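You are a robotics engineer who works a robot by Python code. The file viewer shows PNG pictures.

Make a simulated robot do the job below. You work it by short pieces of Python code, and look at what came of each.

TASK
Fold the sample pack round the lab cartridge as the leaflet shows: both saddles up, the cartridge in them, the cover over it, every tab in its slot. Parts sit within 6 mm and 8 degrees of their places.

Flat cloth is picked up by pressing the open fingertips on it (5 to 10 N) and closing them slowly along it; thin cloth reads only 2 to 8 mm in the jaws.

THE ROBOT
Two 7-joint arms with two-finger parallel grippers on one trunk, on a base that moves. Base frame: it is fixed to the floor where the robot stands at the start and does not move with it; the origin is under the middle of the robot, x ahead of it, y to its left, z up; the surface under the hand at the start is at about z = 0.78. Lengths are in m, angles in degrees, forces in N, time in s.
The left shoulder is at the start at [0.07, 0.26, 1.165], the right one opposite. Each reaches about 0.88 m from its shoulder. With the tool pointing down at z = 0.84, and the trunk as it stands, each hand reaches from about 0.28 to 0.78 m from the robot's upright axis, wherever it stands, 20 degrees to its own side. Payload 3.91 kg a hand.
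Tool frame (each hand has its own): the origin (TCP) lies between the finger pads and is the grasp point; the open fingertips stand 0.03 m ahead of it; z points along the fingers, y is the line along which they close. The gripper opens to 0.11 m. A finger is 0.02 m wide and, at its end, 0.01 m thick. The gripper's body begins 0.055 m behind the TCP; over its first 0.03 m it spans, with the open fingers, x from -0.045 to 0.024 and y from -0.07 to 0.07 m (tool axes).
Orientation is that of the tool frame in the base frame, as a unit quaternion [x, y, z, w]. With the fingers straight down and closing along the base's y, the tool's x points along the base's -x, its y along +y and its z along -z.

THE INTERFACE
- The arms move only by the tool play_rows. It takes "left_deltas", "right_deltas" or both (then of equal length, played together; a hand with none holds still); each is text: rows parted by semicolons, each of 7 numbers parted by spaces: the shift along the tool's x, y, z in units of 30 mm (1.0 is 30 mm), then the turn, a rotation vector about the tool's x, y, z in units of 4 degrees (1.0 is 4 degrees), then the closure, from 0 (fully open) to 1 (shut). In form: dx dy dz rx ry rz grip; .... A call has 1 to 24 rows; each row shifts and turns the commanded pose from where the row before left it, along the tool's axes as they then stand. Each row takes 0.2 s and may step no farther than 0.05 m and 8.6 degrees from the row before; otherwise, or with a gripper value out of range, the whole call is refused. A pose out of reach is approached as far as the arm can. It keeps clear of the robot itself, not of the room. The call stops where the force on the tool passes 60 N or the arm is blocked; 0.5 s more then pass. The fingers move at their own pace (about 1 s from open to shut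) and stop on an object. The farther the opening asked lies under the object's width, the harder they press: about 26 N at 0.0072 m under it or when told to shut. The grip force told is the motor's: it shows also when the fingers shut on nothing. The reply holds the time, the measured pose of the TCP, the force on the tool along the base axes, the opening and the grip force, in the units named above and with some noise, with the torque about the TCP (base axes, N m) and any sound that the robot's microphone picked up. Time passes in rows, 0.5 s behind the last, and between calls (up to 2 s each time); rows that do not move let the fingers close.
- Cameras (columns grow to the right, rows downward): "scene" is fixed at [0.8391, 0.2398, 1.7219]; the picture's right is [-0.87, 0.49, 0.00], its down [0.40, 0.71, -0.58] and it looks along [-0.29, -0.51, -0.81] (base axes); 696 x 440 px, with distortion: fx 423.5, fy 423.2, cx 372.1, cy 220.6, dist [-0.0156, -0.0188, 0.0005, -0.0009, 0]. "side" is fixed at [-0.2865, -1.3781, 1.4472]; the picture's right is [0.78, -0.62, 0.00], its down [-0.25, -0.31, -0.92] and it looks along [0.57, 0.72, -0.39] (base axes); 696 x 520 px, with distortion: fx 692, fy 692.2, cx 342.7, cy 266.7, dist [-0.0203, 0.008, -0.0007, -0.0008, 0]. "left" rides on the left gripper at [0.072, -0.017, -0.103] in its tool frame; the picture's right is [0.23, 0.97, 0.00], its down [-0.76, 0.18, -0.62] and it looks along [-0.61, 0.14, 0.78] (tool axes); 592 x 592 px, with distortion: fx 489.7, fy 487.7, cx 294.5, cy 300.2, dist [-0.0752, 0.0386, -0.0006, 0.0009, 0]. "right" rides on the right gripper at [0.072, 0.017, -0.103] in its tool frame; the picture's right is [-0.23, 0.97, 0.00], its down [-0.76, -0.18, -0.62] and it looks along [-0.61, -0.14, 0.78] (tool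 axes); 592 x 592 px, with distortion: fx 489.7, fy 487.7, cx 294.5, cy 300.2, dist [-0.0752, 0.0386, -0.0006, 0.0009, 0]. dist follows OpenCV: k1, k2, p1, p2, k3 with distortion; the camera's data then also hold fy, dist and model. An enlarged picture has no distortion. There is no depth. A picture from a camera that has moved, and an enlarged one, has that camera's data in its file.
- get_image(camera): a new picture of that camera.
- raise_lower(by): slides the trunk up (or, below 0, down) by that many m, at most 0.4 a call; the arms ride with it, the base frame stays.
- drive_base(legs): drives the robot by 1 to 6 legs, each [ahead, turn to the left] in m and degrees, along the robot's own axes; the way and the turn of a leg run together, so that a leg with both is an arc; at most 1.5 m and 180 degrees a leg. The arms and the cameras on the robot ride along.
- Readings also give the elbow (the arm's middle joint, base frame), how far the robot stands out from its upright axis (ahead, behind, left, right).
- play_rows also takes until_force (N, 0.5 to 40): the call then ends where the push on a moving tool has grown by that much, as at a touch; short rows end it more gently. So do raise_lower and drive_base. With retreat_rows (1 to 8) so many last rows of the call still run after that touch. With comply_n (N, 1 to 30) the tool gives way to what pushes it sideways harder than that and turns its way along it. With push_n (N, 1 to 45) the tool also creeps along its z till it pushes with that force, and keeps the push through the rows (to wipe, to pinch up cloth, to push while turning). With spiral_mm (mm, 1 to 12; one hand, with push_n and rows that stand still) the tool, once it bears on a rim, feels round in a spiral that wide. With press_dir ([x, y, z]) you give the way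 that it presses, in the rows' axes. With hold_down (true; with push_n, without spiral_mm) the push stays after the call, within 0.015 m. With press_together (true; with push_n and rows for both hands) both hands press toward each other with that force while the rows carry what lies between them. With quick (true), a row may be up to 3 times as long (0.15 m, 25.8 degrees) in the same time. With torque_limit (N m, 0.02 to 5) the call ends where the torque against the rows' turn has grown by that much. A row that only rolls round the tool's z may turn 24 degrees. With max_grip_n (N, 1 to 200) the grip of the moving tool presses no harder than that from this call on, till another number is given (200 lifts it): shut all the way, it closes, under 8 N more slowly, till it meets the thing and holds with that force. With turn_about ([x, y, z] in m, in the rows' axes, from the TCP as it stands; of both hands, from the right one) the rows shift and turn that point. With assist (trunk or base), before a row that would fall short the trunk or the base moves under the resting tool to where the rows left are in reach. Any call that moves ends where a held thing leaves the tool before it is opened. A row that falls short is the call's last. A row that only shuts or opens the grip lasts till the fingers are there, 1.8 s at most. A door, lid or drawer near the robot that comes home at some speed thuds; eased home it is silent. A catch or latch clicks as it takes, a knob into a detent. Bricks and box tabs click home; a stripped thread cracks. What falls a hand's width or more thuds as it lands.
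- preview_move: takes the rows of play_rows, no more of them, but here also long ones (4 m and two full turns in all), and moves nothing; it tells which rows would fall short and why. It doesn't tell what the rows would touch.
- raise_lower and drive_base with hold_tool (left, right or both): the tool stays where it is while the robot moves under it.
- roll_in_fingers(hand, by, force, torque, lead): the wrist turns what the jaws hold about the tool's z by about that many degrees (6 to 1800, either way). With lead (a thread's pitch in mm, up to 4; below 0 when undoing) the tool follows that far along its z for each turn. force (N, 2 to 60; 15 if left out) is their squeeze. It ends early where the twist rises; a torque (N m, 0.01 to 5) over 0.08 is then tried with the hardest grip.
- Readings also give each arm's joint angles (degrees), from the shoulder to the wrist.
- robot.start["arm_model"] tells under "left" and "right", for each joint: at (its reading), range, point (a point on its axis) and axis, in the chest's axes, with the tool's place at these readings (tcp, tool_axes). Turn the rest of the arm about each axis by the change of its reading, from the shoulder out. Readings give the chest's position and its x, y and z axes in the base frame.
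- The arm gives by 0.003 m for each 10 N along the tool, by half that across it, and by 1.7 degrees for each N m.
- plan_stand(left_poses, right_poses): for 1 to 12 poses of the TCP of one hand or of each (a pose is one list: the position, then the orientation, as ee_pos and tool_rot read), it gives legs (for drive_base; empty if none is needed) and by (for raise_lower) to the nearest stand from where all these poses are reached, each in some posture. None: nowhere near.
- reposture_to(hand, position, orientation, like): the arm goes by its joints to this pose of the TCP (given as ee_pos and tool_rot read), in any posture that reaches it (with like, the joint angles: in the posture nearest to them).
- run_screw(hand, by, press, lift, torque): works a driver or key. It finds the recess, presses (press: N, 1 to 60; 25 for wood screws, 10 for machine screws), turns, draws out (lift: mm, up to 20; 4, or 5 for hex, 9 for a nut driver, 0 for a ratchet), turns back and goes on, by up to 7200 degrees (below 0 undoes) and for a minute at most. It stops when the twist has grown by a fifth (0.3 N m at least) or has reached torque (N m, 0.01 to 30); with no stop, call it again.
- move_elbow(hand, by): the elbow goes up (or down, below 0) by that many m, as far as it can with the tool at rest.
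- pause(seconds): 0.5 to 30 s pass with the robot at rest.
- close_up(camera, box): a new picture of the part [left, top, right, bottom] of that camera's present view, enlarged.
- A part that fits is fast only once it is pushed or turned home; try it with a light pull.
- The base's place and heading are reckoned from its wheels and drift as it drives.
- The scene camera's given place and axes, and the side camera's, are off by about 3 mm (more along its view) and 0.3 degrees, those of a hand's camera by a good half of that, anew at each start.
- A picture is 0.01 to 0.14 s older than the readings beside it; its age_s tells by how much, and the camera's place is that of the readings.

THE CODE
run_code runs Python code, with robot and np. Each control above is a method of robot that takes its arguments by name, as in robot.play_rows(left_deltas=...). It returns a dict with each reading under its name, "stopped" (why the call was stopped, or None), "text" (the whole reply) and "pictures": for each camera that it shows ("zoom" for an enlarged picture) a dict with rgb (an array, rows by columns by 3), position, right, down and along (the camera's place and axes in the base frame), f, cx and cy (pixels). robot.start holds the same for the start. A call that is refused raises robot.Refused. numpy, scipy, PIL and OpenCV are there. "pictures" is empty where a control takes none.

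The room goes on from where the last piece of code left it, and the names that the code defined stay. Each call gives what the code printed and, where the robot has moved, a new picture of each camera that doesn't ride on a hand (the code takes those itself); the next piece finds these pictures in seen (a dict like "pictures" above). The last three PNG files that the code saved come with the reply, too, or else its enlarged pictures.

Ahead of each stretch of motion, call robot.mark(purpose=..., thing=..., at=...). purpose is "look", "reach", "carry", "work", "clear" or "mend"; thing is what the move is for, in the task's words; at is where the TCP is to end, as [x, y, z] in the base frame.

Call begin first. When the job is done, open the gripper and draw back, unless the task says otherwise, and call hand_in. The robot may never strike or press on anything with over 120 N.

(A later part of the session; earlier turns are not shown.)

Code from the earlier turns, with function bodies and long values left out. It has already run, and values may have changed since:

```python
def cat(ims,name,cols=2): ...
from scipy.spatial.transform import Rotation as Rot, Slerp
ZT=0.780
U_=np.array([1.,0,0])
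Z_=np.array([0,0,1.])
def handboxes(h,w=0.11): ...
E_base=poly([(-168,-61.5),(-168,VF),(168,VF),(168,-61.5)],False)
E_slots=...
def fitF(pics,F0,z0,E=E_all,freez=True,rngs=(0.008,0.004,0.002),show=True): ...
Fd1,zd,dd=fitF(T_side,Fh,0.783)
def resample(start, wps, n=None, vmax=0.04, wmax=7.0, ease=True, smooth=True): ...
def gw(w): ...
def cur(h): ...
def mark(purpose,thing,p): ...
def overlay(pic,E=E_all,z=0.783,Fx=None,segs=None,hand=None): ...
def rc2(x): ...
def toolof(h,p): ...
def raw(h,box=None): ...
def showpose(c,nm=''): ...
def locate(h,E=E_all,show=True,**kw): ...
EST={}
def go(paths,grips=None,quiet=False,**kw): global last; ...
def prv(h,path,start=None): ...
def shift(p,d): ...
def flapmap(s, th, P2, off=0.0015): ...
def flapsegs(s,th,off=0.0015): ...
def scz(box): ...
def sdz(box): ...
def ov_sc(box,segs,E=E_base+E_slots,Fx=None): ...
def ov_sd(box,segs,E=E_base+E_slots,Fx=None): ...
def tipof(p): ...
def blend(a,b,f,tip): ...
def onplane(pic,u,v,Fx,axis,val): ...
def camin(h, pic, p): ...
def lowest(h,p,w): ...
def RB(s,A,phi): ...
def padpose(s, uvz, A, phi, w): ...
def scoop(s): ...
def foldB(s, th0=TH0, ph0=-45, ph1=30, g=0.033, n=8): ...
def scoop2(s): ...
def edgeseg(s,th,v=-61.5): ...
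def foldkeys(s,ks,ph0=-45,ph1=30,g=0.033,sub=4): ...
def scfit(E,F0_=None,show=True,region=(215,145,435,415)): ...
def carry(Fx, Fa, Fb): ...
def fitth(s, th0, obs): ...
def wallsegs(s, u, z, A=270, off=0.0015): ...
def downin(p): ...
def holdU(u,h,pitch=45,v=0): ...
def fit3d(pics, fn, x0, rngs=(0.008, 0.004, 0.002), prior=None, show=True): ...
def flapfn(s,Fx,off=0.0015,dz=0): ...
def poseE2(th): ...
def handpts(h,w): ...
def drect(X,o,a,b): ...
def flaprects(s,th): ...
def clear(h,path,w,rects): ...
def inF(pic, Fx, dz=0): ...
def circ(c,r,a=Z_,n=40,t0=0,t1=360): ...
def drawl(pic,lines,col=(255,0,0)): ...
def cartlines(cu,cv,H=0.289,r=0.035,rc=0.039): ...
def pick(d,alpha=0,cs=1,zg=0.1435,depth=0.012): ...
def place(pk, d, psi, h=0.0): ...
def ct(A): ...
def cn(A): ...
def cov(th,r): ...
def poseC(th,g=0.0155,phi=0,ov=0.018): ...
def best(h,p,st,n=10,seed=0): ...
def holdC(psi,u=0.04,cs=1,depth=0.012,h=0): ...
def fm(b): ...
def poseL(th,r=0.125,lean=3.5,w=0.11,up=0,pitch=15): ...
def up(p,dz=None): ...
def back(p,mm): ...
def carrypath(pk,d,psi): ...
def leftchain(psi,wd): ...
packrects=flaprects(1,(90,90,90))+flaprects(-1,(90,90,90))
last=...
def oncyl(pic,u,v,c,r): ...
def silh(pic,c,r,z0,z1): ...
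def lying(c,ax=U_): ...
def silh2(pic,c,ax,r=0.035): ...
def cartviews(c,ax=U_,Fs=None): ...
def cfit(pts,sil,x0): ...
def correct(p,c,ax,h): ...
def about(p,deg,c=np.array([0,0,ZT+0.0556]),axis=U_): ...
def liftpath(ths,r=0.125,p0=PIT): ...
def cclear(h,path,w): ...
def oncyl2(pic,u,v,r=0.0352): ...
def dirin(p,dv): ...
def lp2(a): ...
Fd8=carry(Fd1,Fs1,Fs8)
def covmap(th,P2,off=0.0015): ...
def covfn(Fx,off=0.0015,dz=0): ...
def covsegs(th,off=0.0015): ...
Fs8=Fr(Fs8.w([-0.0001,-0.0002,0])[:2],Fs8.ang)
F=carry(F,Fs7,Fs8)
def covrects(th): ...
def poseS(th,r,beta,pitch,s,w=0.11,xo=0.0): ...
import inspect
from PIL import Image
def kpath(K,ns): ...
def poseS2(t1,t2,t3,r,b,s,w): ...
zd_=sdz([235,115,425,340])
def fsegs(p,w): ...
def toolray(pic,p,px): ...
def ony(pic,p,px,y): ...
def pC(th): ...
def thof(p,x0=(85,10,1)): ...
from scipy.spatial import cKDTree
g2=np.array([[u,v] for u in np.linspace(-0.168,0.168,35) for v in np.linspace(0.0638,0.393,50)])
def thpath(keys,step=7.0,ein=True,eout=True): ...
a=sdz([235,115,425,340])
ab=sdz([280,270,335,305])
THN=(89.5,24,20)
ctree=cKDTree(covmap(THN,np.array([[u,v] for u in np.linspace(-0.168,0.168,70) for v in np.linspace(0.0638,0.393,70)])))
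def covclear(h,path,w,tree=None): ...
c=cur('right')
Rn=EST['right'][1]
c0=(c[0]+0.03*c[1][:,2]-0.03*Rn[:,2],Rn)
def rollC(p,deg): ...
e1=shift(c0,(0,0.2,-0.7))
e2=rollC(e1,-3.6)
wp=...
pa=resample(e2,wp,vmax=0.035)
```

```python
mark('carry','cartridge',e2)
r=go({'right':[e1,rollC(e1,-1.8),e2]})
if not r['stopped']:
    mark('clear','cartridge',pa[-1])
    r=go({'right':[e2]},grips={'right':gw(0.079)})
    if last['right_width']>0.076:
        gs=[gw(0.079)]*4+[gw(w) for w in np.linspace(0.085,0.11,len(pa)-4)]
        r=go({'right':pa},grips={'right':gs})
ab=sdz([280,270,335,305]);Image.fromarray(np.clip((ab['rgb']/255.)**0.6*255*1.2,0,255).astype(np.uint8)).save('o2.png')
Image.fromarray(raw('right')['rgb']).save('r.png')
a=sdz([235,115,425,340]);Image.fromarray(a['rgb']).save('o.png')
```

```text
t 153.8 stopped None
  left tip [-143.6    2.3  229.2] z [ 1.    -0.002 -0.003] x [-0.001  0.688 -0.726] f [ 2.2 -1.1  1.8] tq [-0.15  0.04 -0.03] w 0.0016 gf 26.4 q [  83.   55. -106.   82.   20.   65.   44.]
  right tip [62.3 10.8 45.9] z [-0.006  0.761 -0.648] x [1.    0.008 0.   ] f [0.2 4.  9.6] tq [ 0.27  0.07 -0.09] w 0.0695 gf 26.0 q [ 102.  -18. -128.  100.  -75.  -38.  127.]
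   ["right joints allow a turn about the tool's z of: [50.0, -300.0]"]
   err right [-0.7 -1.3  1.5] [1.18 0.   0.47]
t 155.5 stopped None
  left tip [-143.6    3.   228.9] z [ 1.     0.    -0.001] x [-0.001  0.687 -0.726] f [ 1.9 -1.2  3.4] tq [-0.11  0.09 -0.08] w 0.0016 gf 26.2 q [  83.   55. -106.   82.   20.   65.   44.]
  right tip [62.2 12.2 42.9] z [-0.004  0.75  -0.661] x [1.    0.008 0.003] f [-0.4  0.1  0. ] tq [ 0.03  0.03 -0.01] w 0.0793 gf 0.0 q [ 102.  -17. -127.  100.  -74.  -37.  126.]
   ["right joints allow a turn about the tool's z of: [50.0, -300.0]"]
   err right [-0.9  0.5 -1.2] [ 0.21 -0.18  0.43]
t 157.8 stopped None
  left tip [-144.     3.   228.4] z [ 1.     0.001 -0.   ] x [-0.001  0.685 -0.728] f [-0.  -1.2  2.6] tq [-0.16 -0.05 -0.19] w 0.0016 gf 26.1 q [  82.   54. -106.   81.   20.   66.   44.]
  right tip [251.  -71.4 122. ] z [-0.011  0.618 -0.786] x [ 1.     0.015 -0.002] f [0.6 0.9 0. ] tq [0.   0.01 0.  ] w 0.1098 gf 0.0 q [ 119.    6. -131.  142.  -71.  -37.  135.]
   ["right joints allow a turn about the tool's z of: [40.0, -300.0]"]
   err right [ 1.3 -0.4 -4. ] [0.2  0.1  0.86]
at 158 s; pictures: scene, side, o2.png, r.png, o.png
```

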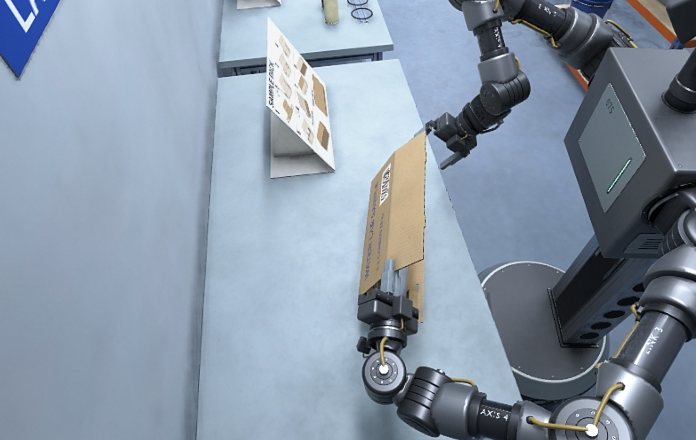

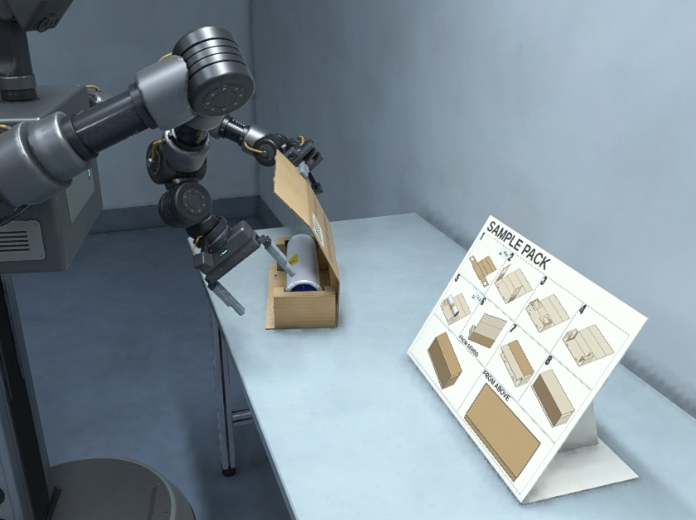

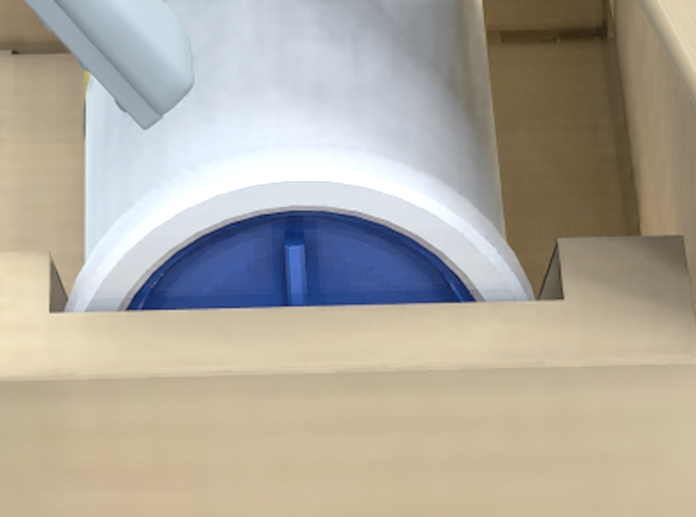

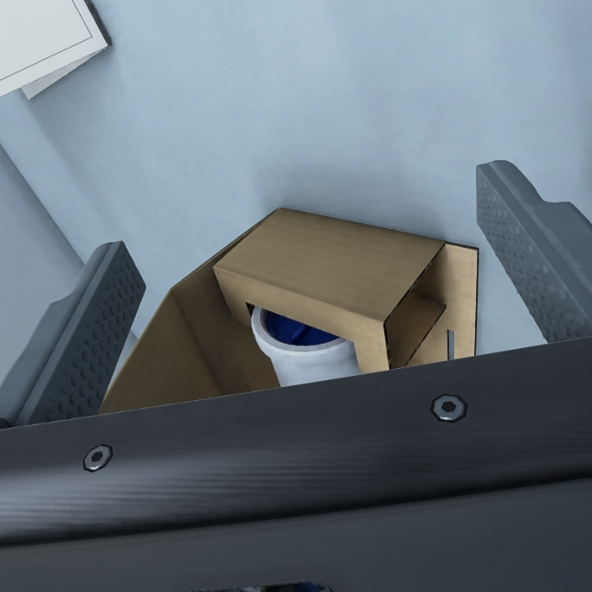

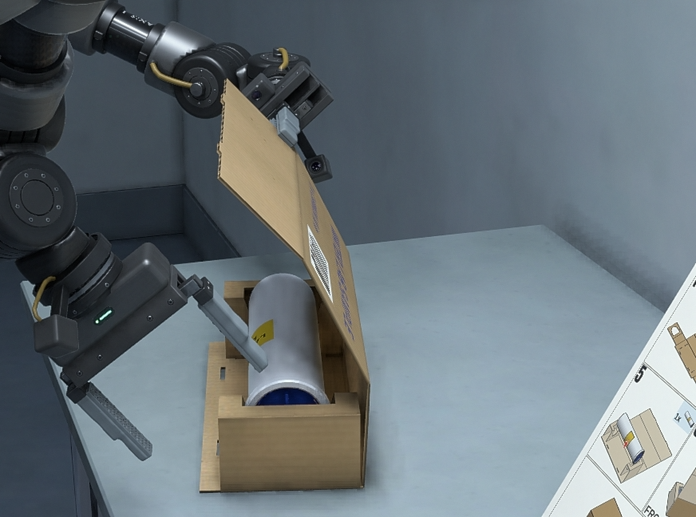

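```python
print(E_base);print(E_slots)
print(F.o if hasattr(F,'o') else vars(F))
i1=ov_sd([255,255,345,340],[],Fx=Fd8);i2=ov_sc([385,270,445,330],[],Fx=Fs8)
hr=raw('right',[330,200,520,390]);i3=overlay(hr,E=E_base+E_slots,Fx=F)
cat([i1,i2,i3],'o.png',cols=3)
```

```text
[(array([-168. ,  -61.5]), array([-168. ,  -80.3])), (array([-168. ,  -80.3]), array([168. , -80.3])), (array([168. , -80.3]), array([168. , -61.5]))]
[(array([119.7,  20. ]), array([119.7,  52. ])), (array([119.7,  52. ]), array([124.3,  52. ])), (array([124.3,  52. ]), array([124.3,  20. ])), (array([124.3,  20. ]), array([119.7,  20. ])), (array([119.7, -52. ]), array([119.7, -20. ])), (array([119.7, -20. ]), array([124.3, -20. ])), (array([124.3, -20. ]), array([124.3, -52. ])), (array([124.3, -52. ]), array([119.7, -52. ])), (array([ 69. , -66.6]), array([ 69., -62.])), (array([ 69., -62.]), array([101., -62.])), (array([101., -62.]), array([101. , -66.6])), (array([101. , -66.6]), array([ 69. , -66.6])), (array([-124.3,   20. ]), array([-124.3,   52. ])), (array([-124.3,   52. ]), array([-119.7,   52. ])), (array([-119.7,   52. ]), array([-119.7,   20. ])), (array([-119.7,   20. ]), array([-124.3,   20. ])), (array([-124.3,  -52. ]), array([-124.3,  -20. ])), (array([-124.3,  -20. ]), array([-119.7,  -20. ])), (array([-119.7,  -20. ]), array([-119.7,  -52. ])), (array([-119.7,  -52. ]), array([-124.3,  -52. ])), (array([-101. ,  -66.6]), array([-101.,  -62.])), (array([-101.,  -62.]), array([-69., -62.])), (array([-69., -62.]), array([-69. , -66.6])), (array([-69. , -66.6]), array([-101. ,  -66.6]))]
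[ 0.5222 -0.2233  0.    ]
at 158 s; pictures: none, as the robot has not moved
```

```python
E_fr=E_base+E_slots[8:12]+E_slots[20:24]
ps=[sdz([255,255,315,300]),sdz([255,290,315,335])]
Fd9,_,d=fitF(ps,Fd8,zd,E=E_fr,freez=False,rngs=(0.005,0.003,0.002))
Fd8b,_,d=fitF([zd_],Fd8,zd,E=E_fr,freez=False,rngs=(0.005,0.003,0.002))
Fr9,_,d=fitF([hr],F,0.783,E=E_fr,freez=False,rngs=(0.005,0.003,0.002))
im=cat([i1,i2,i3],'ov3.png',cols=3)
```

```text
fit [  0.5237  -0.2241 -34.5798   0.7828] n 127 mad 0.02 shift in F0 [-1.4 -1. ] dang -0.43
fit [  0.5234  -0.2247 -34.1804   0.7828] n 79 mad 0.08 shift in F0 [-0.8 -0.9] dang -0.03
fit [  0.5233  -0.2189 -34.1403   0.783 ] n 38 mad 0.03 shift in F0 [-4.2 -1.5] dang -0.35
at 158 s; pictures: none, as the robot has not moved
```

```python
ths=thpath([(89.5,24,20),(89.8,40,47),(90,60,74),(90,74,89),(90,80,94)],7.0)
pa=[pC(t) for t in ths];print(len(pa))
print(np.round(covmap(ths[-1],[[0,0.0638+0.228],[0,0.0638+0.326]],0)*1000-[0,0,780],1))
if prv('left',pa):
    mark('work','cover',pa[-1])
    r=go({'left':pa})
a=sdz([235,200,375,340]);Image.fromarray(a['rgb']).save('o.png')
Image.fromarray(raw('right')['rgb']).save('r.png')
Image.fromarray(raw('left')['rgb']).save('l.png')
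```

```text
21
[[  0.  -62.3 123.7]
 [  0.  -72.5  26.3]]
left every row is in reach
t 163.2 stopped None
  left tip [-146.1  -63.5  108.2] z [1.    0.005 0.003] x [-0.004  0.107  0.994] f [ 0.1  0.8 -0.3] tq [-0.05 -0.31  0.09] w 0.0022 gf 26.1 q [  78.   53. -130.   83.   46.   60.  -88.]
  right tip [251.2 -71.  120.9] z [-0.011  0.618 -0.786] x [ 1.     0.017 -0.001] f [0.4 1.2 1.2] tq [ 0.02 -0.02  0.01] w 0.1098 gf 0.1 q [ 120.    6. -130.  142.  -71.  -36.  135.]
   ["left joints allow a turn about the tool's z of: [100.0, -330.0]"]
   err left [-1.6  0.2 -0.7] [-0.17 -0.18  0.27]
at 163 s; pictures: scene, side, o.png, r.png, l.png
```

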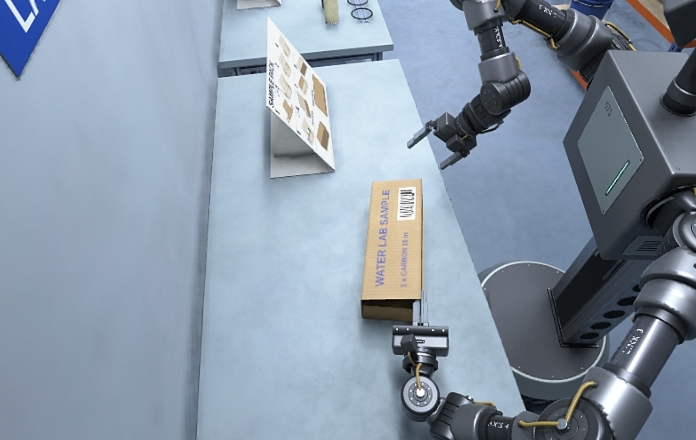

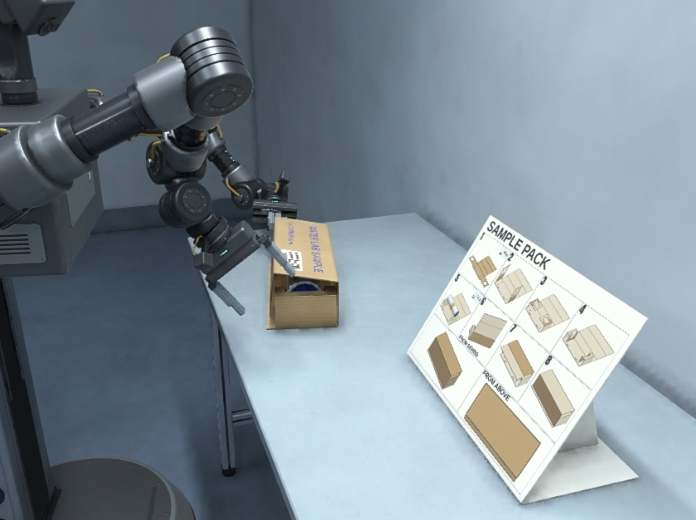

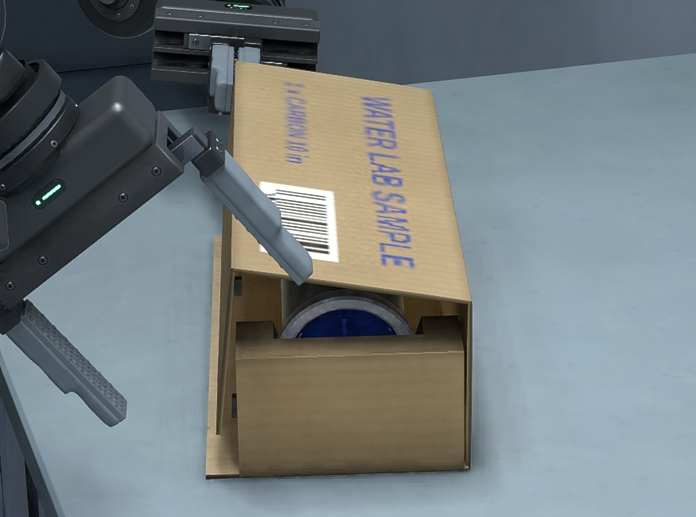

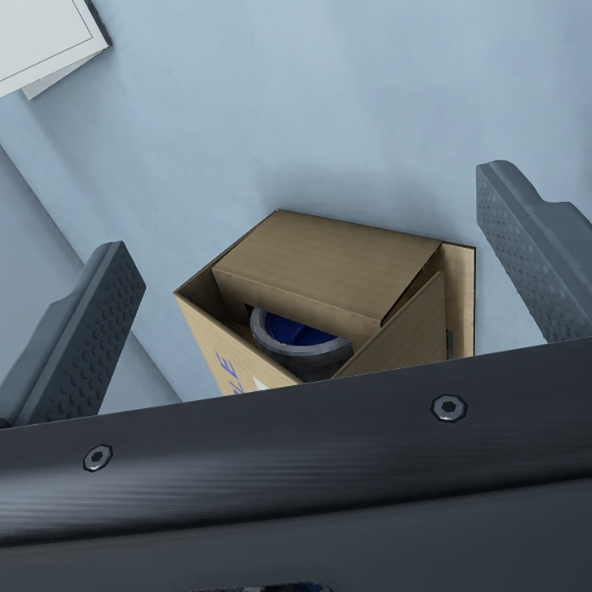

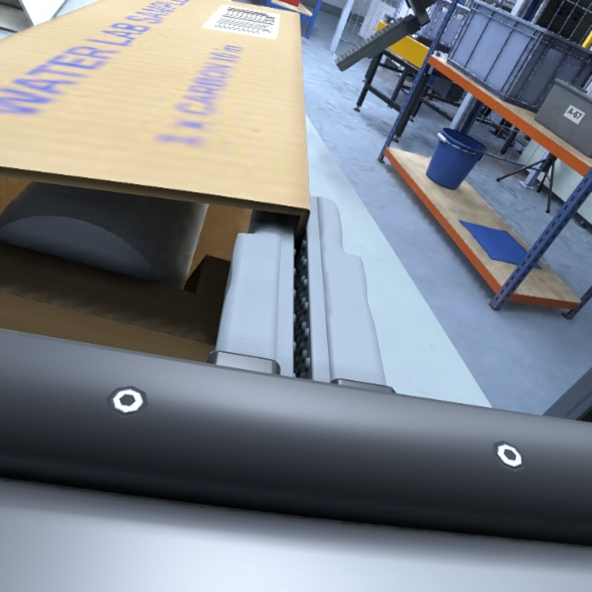

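```python
ps=[sdz([255,255,315,300]),sdz([255,290,315,335])]
E_b2=E_base
Fd10,_,d=fitF(ps,Fd9,zd,E=E_base,freez=False,rngs=(0.005,0.003,0.002))
th=ths[-1]
zA=sdz([255,265,300,335]);zB=sdz([318,275,350,335])
def ovl(pic,segs,Fx,dz):
    d=dz*Z_;return overlay(pic,E=E_base+E_slots[8:12]+E_slots[20:24],z=0.783+dz,Fx=Fx,segs=[(a+d,b+d) for a,b in segs])
cat([zA,ovl(zA,covsegs(th,-0.0015),Fd10,zd-0.783),zB,ovl(zB,covsegs(th,-0.0015),Fd10,zd-0.783)],'o.png')
```

```text
fit [  0.5241  -0.2237 -33.8807   0.7828] n 100 mad 0.02 shift in F0 [-0.5  0.1] dang 0.70
at 163 s; pictures: o.png
```

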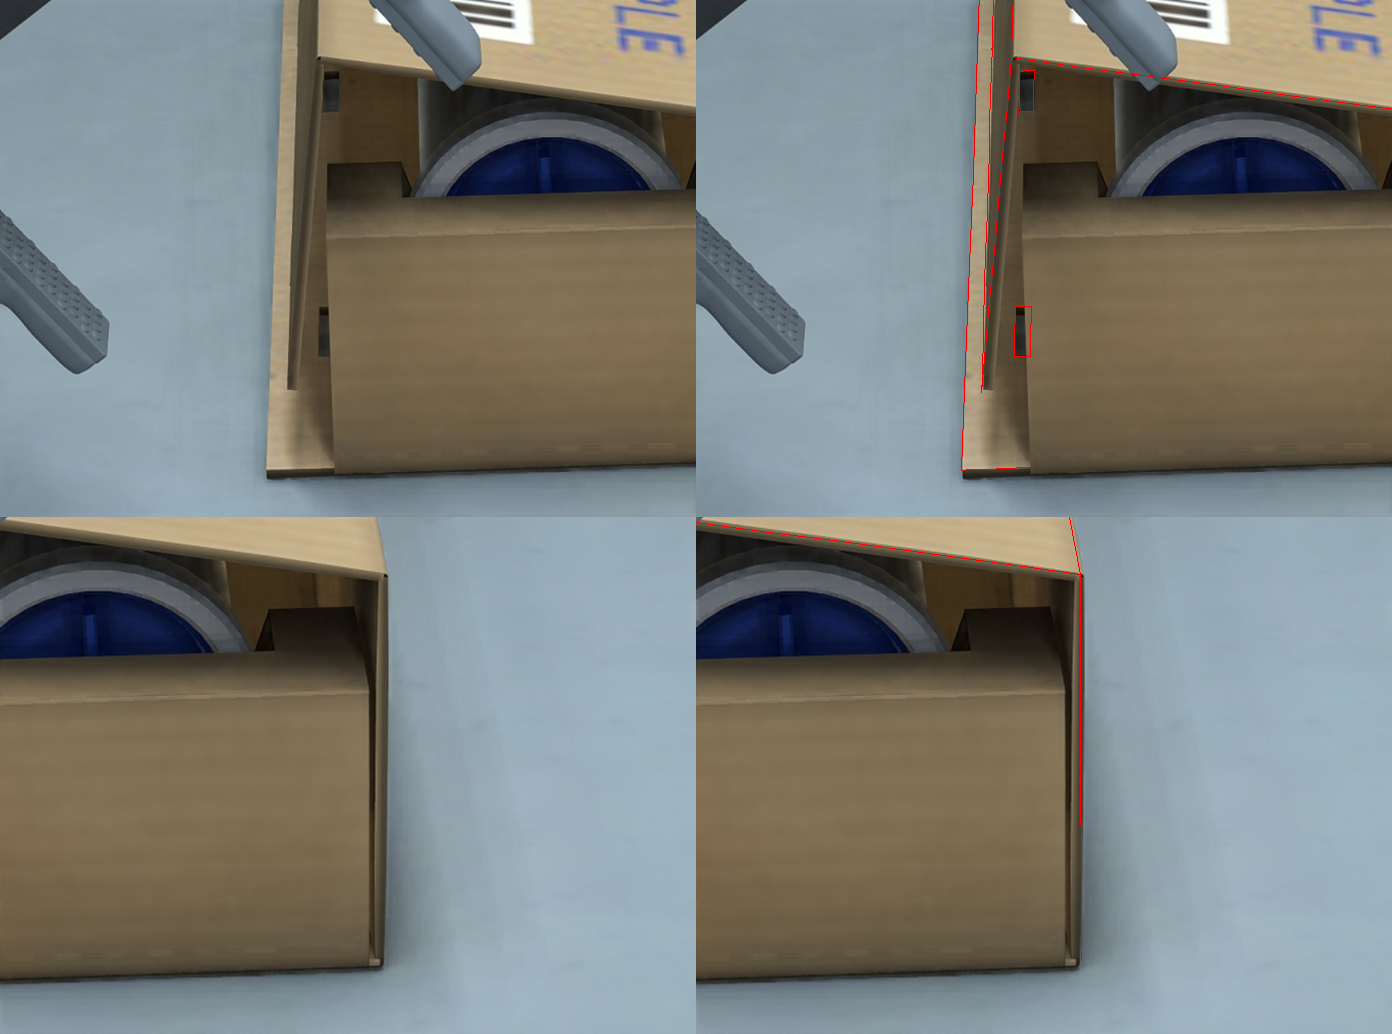

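```python
ths=[(90,81.3,94.6),(90,83.3,95.0),(90,85.3,94.2),(90,86.8,93.0),(90,87.4,92.4)]
for t in ths: print(t,np.round(covmap(t,[[0,0.0638+0.228],[0,0.0638+0.329]],0)*1000-[0,0,780],1)[:,1:].ravel())
pa=[pC(t) for t in ths]
mark('work','cover tabs',pC((90,90,90)))
r=go({'left':pa})
th=ths[-1]
ps=[sdz([255,255,315,300]),sdz([255,290,315,335])]
Fd11,_,d=fitF(ps,Fd10,zd,E=E_base,freez=False,rngs=(0.003,0.002))
zA=sdz([255,265,300,335]);zC=sdz([260,305,290,335]);zR=raw('right',[390,210,510,370])
cat([zA,ovl(zA,covsegs(th,-0.0015),Fd11,zd-0.783),zC,zR],'o.png')
```

```text
(90, 81.3, 94.6) [-62.7 120.9 -69.9  20.1]
(90, 83.3, 95.0) [-63.3 116.4 -66.3  15.5]
(90, 85.3, 94.2) [-63.8 112.  -64.7  11. ]
(90, 86.8, 93.0) [-64.  108.6 -64.4   7.6]
(90, 87.4, 92.4) [-64.1 107.3 -64.4   6.3]
t 164.5 stopped None
  left tip [-145.7  -64.1   92. ] z [1.    0.003 0.004] x [-0.004  0.005  1.   ] f [-0.6 -1.6  0.9] tq [-0.02 -0.    0.04] w 0.0022 gf 25.9 q [  75.   51. -129.   80.   49.   61.  -92.]
  right tip [251.3 -71.3 121. ] z [-0.011  0.618 -0.786] x [ 1.     0.017 -0.001] f [ 0.5 -0.2  0.7] tq [ 0.02  0.01 -0.01] w 0.1098 gf 0.0 q [ 120.    6. -130.  142.  -71.  -36.  135.]
   ["left joints allow a turn about the tool's z of: [90.0, -340.0]"]
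   err left [-1.2 -0.1 -0.4] [-0.1  -0.21  0.18]
fit [  0.5239  -0.2237 -33.8965   0.7828] n 101 mad 0.02 shift in F0 [ 0.1 -0.2] dang -0.02
at 164 s; pictures: scene, side, o.png
```

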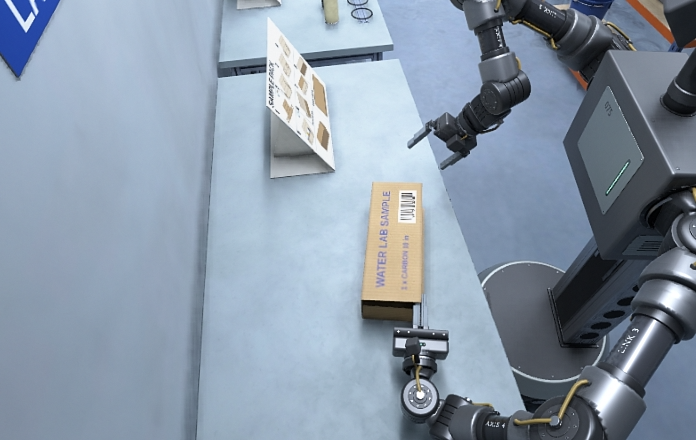

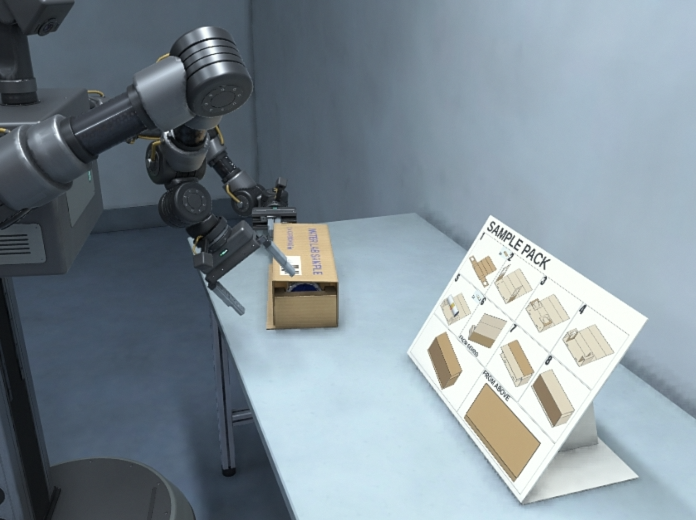

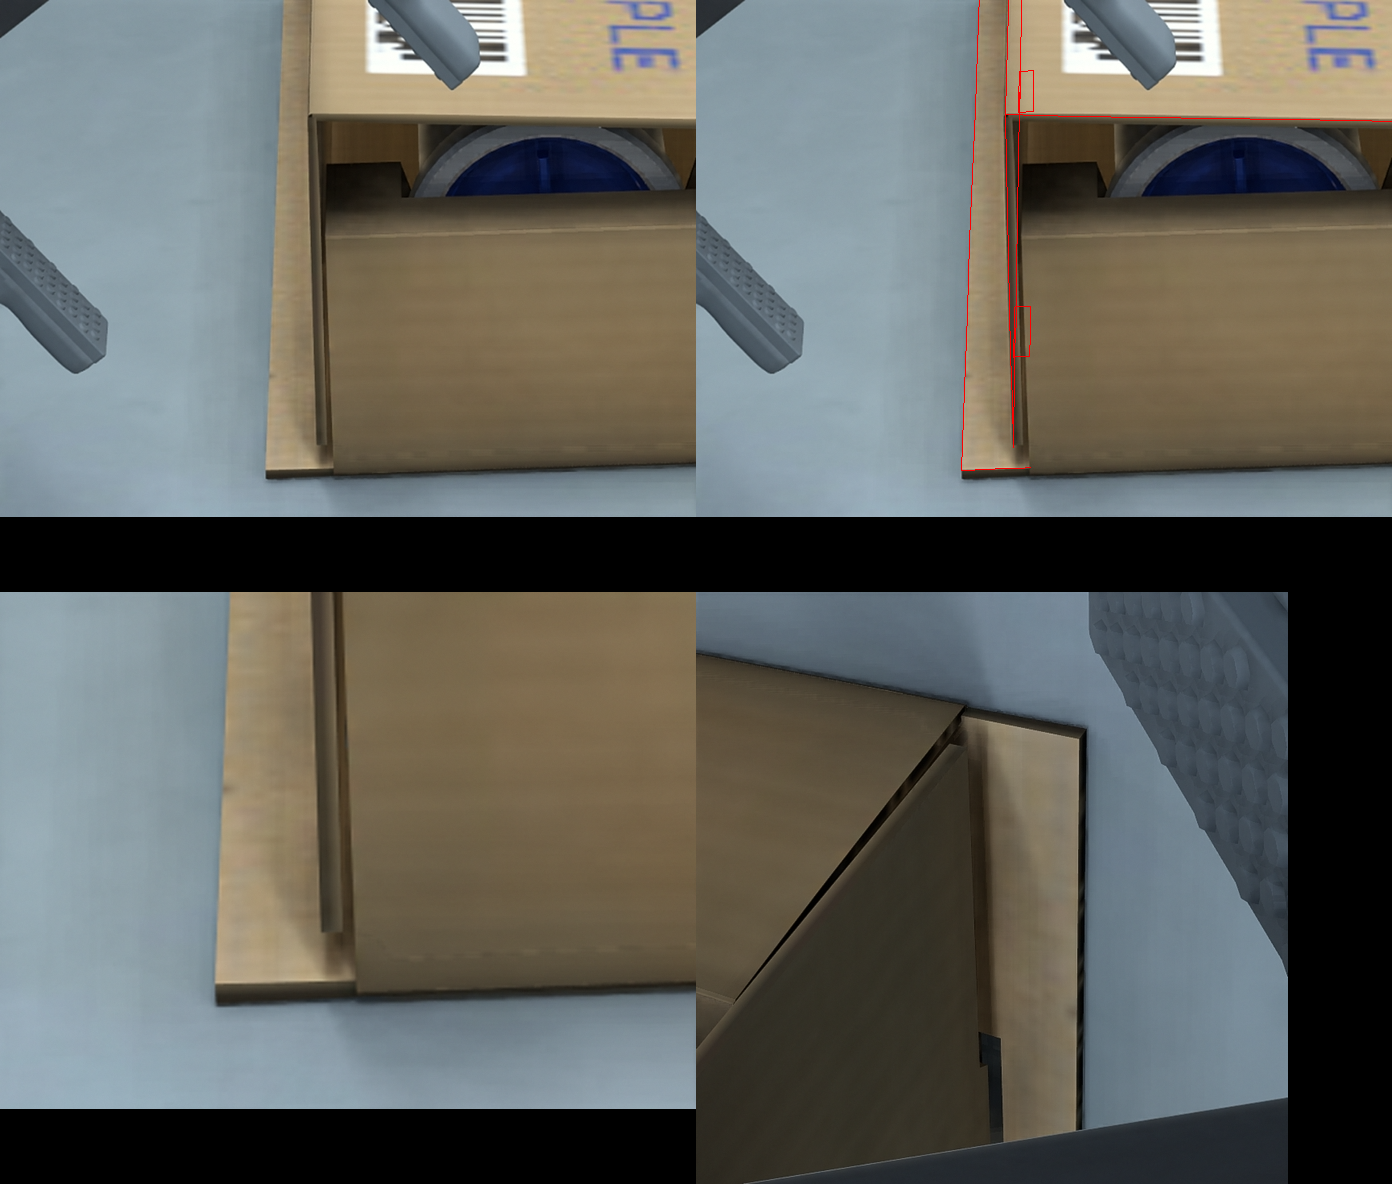

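```python
e=EST['left']
pa=[shift(e,(0,0,-1.5)),shift(e,(0,0,-3)),shift(e,(0,0,-4.2))]+[shift(e,(0,0,-5))]*4
r=go({'left':pa},push_n=6,press_dir=downin(e))
zA=sdz([255,265,300,335]);zC=sdz([260,305,290,335]);zR=raw('right',[390,210,510,370])
cat([zA,raw('left'),zC,zR],'o.png')
```

```text
t 166.0 stopped None
  left tip [-145.   -64.7   85.7] z [1.    0.001 0.002] x [-0.002 -0.001  1.   ] f [-0.9 -2.8  7.1] tq [ 0.02 -0.19 -0.06] w 0.0022 gf 26.1 q [  74.   51. -129.   79.   50.   62.  -93.]
  right tip [250.4 -71.  120.9] z [-0.01   0.62  -0.785] x [ 1.     0.015 -0.001] f [0.2 0.7 0.4] tq [-0.03  0.04  0.03] w 0.1098 gf 0.0 q [ 120.    6. -130.  142.  -71.  -36.  135.]
   ["left joints allow a turn about the tool's z of: [90.0, -340.0]", 'heard: click, click']
   err left [-0.5 -0.6 -1.7] [ 0.23 -0.11  0.07]
at 166 s; pictures: scene, side, o.png
```

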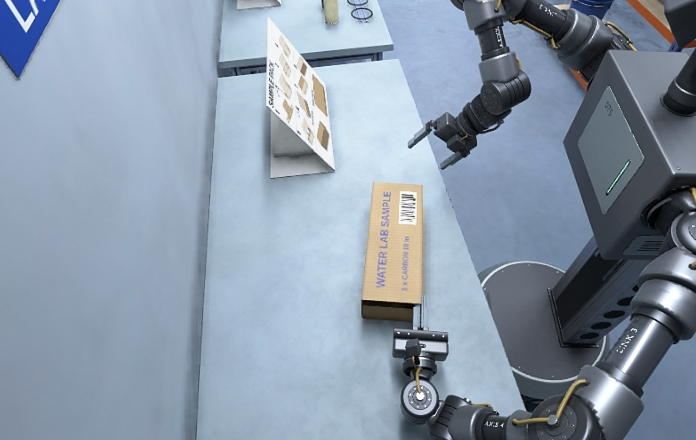

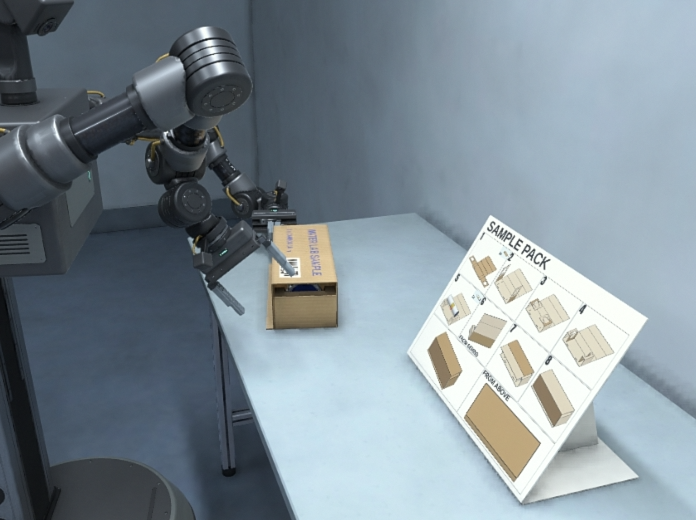

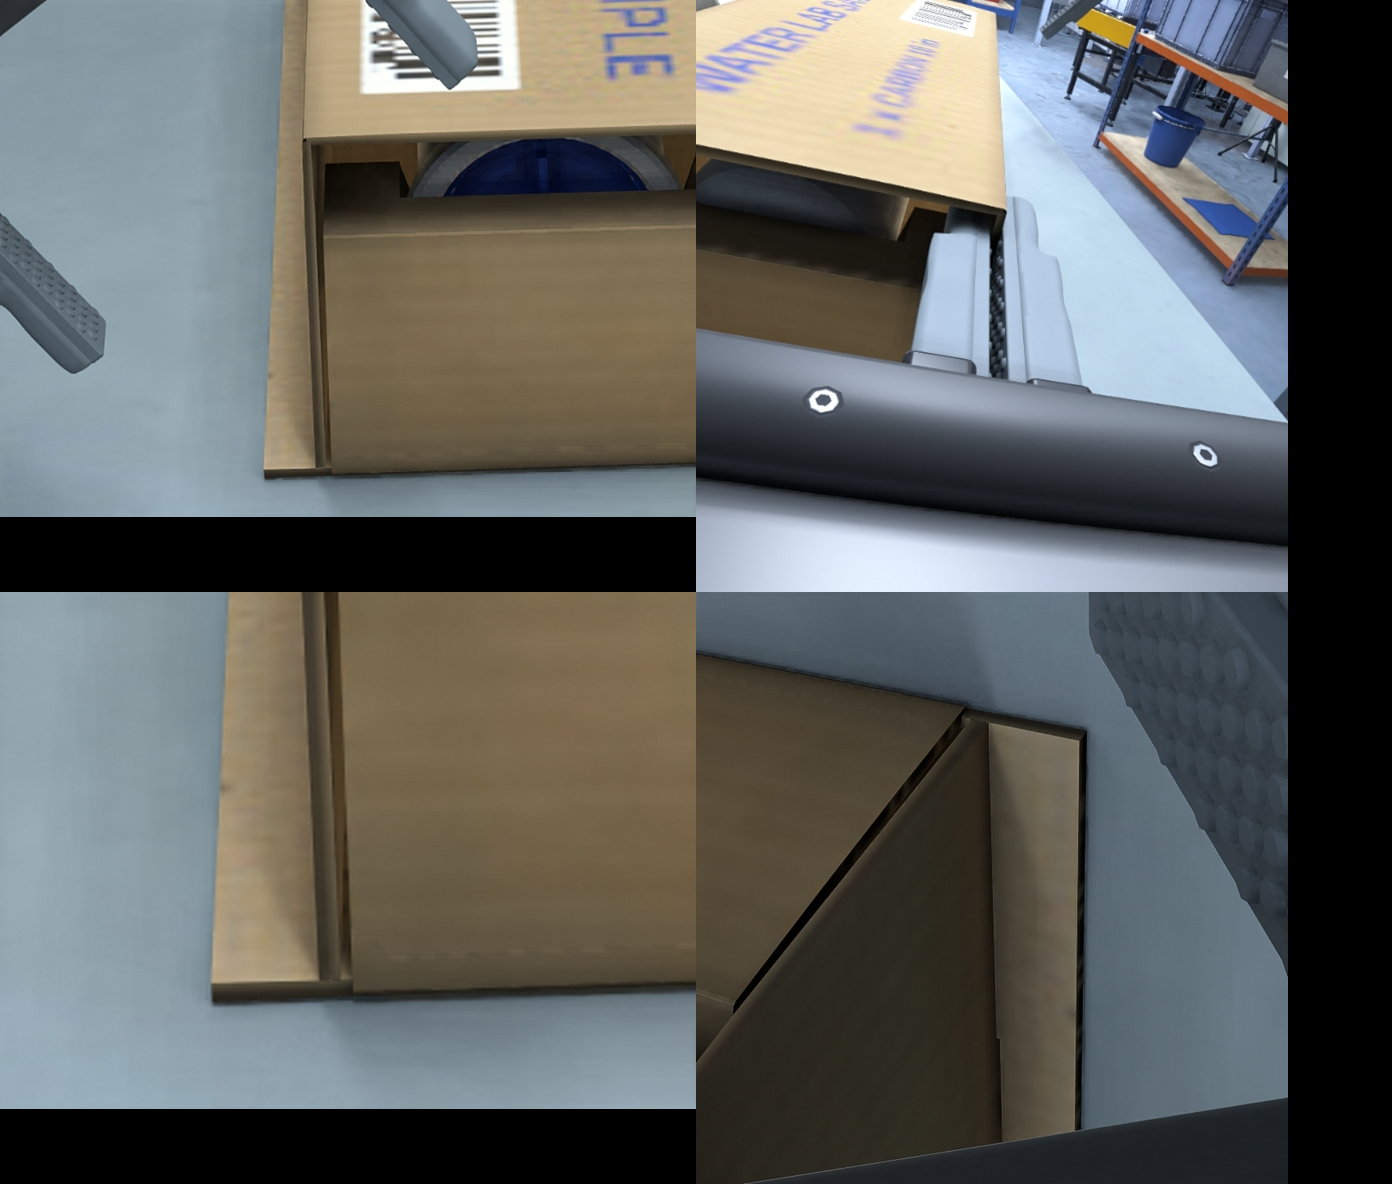

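```python
c=cur('left');Rn=EST['left'][1]
c0=(c[0],Rn)
EST['left']=shift(c0,(0.2,0.4,-1.1))
wpL=[shift(c0,(-50,0,0.5)),shift(c0,(-85,-5,15)),shift(c0,(-125,-20,65))]
paL=resample(c0,wpL,vmax=0.03)
n=len(paL)
paR=resample(EST['right'],[shift(back(EST['right'],35),(30,0,15))],n=n)
print([np.round((p[0]-c0[0])*1000).tolist() for p in paL])
okL=prv('left',[c0]+paL);okR=prv('right',paR)
if okL:
    mark('clear','cover',paL[-1])
    r=go({'left':[c0]},grips={'left':gw(0.02)})
    if last['left_width']>0.015:
        gs=[gw(0.02) if (c0[0]-p[0])[0]<0.05 else 0 for p in paL]
        P={'left':paL}
        if okR: P['right']=paR
        r=go(P,grips={'left':gs,'right':0})
zA=sdz([250,215,370,335]);zS=scz([335,170,455,330])
cat([zA,zS,raw('left'),raw('right')],'o.png')
```

```text
[[-10.0, 0.0, 0.0], [-30.0, -0.0, 0.0], [-54.0, -1.0, 4.0], [-76.0, -4.0, 13.0], [-94.0, -9.0, 28.0], [-110.0, -14.0, 46.0], [-120.0, -18.0, 59.0], [-125.0, -20.0, 65.0]]
left every row is in reach
right right hand would fall short: row 4, 5, 6, 7 (row 4: joint 3, 4 at its end (1 is at the shoulder); short by 0.009 m and 0.0 degrees; the last pose is in reach with the trunk moved by 0.1 m; with assist the robot looks for a place from which the rows are in reach)
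t 166.7 stopped None
  left tip [-145.8  -66.    82.9] z [ 1.    -0.     0.003] x [-0.003 -0.002  1.   ] f [0.4 0.  0.4] tq [-0.01  0.   -0.03] w 0.0199 gf 0.2 q [  74.   51. -129.   79.   50.   62.  -93.]
  right tip [250.4 -70.6 120.7] z [-0.011  0.618 -0.786] x [ 1.     0.017 -0.001] f [-0.4 -0.1  0.8] tq [-0.01 -0.01  0.01] w 0.1098 gf 0.1 q [ 120.    6. -130.  142.  -71.  -36.  134.]
   ["left joints allow a turn about the tool's z of: [90.0, -340.0]"]
   err left [-0.8 -1.3 -2.8] [ 0.3  -0.15 -0.  ]
t 168.8 stopped None
  left tip [-270.5  -86.1  148.3] z [ 1.    -0.    -0.008] x [ 0.008 -0.001  1.   ] f [-0.   0.7  0. ] tq [-0.01  0.03  0.  ] w 0.1095 gf 0.1 q [  70.   64. -112.   74.   50.   81.  -80.]
  right tip [250.4 -70.5 120.6] z [-0.011  0.618 -0.786] x [ 1.     0.017 -0.001] f [-0.6 -1.  -0.3] tq [ 0.05 -0.    0.05] w 0.1098 gf 0.1 q [ 120.    6. -130.  142.  -71.  -36.  135.]
   ["left joints allow a turn about the tool's z of: [120.0, -350.0]"]
   err left [-0.5 -1.3 -2.1] [ 0.25  0.43 -0.  ]
at 169 s; pictures: scene, side, o.png
```

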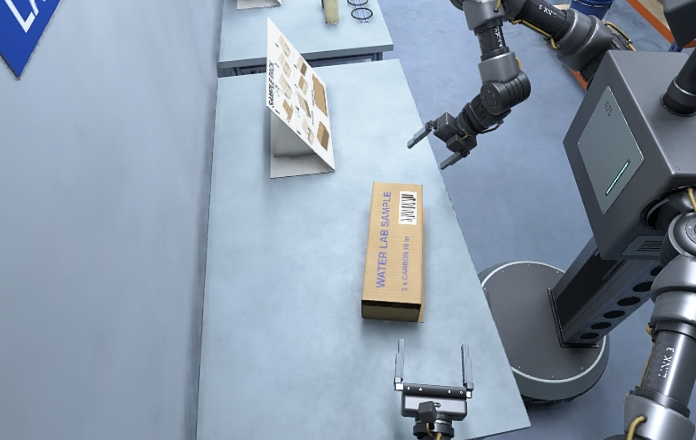

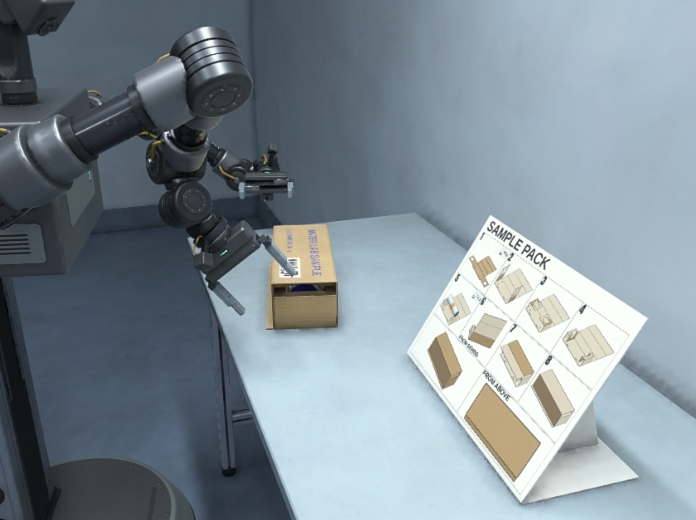

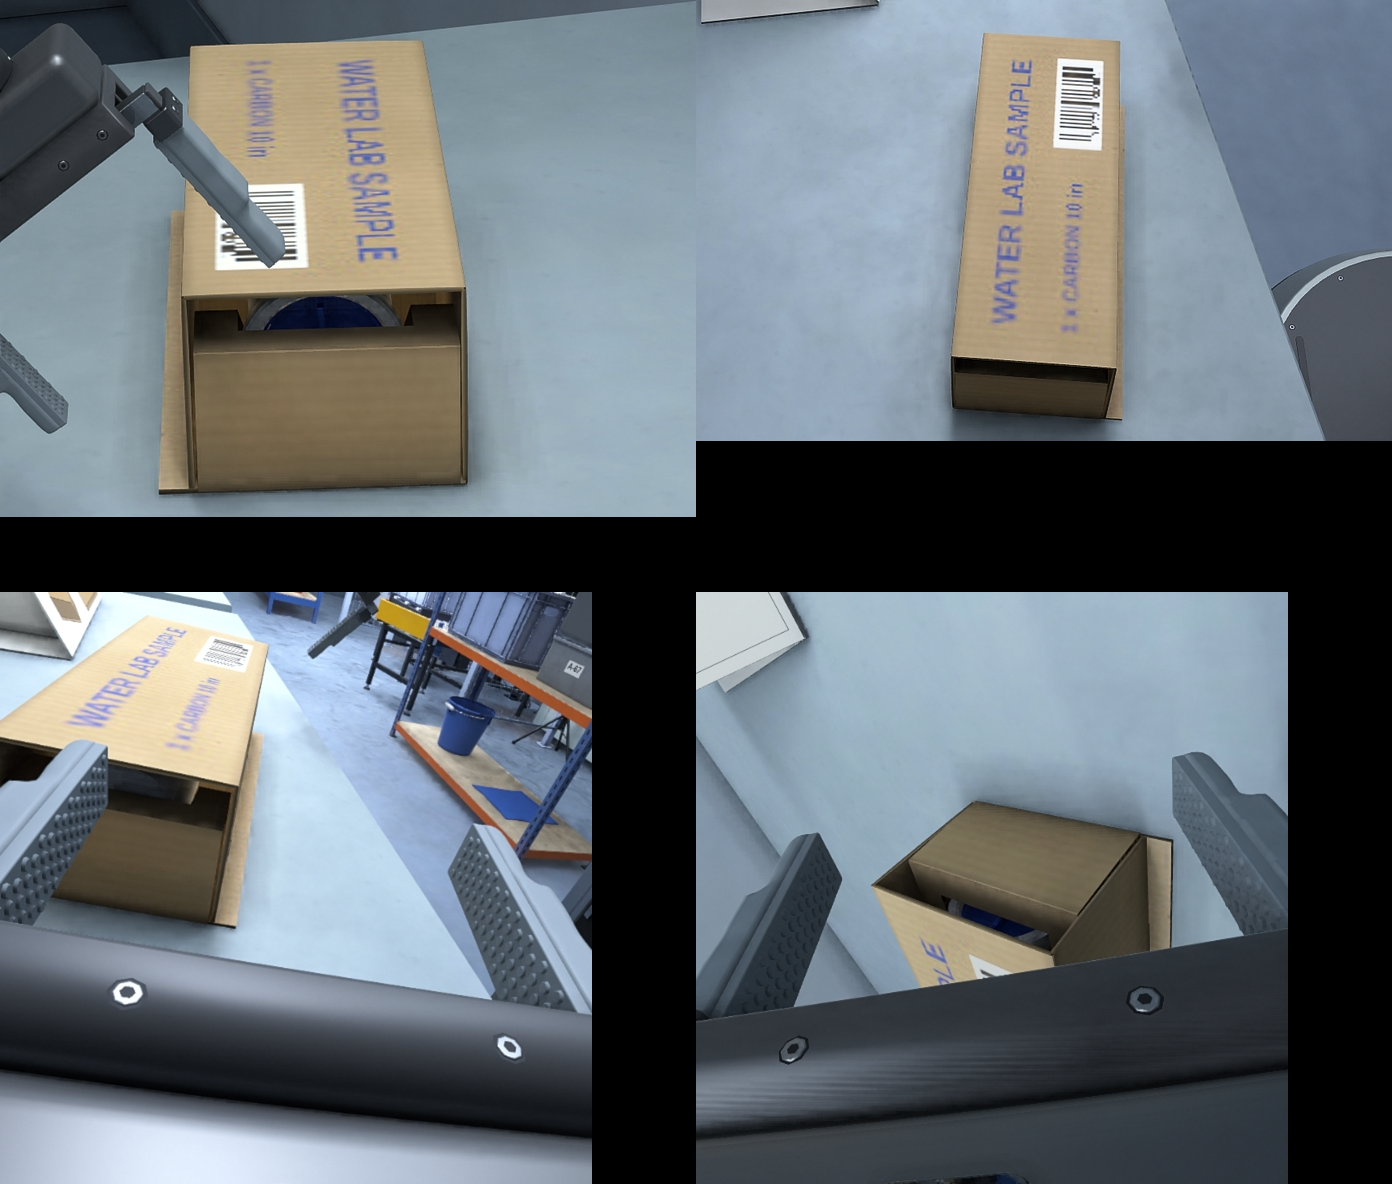

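```python
ps=[sdz([255,255,315,300]),sdz([255,290,315,335])]
Fd12,_,d=fitF(ps,Fd11,zd,E=E_base,freez=False,rngs=(0.003,0.002))
print('pack vs first frame',np.round(Fd1.l(Fd12.o)[:2]*1000,1),round(Fd12.ang-Fd1.ang,2))
zE=sdz([258,272,348,336]);zL=raw('left',[150,130,300,350]);zR=raw('right',[390,210,510,370]);zS=scz([350,285,435,330])
cat([ovl(zE,covsegs((90,90,90),-0.0015),Fd12,zd-0.783),zS,zL,zR],'o.png')
# distance of the hands to the pack
for h in ('left','right'):
    p=cur(h);HP=p[0]+handpts(h,0.11)@p[1].T
    dd=np.linalg.norm(np.maximum(np.maximum(np.array([-0.171,-0.081,ZT])-HP,HP-np.array([0.171,0.066,ZT+0.103])),0),axis=1).min()
    print(h,'clear by',round(dd*1000))
```

```text
fit [  0.5239  -0.2236 -34.086    0.7828] n 99 mad 0.02 shift in F0 [-0.1 -0.1] dang -0.19
pack vs first frame [-0.8 -3.3] -0.42
left clear by 106
right clear by 77
at 169 s; pictures: o.png
```

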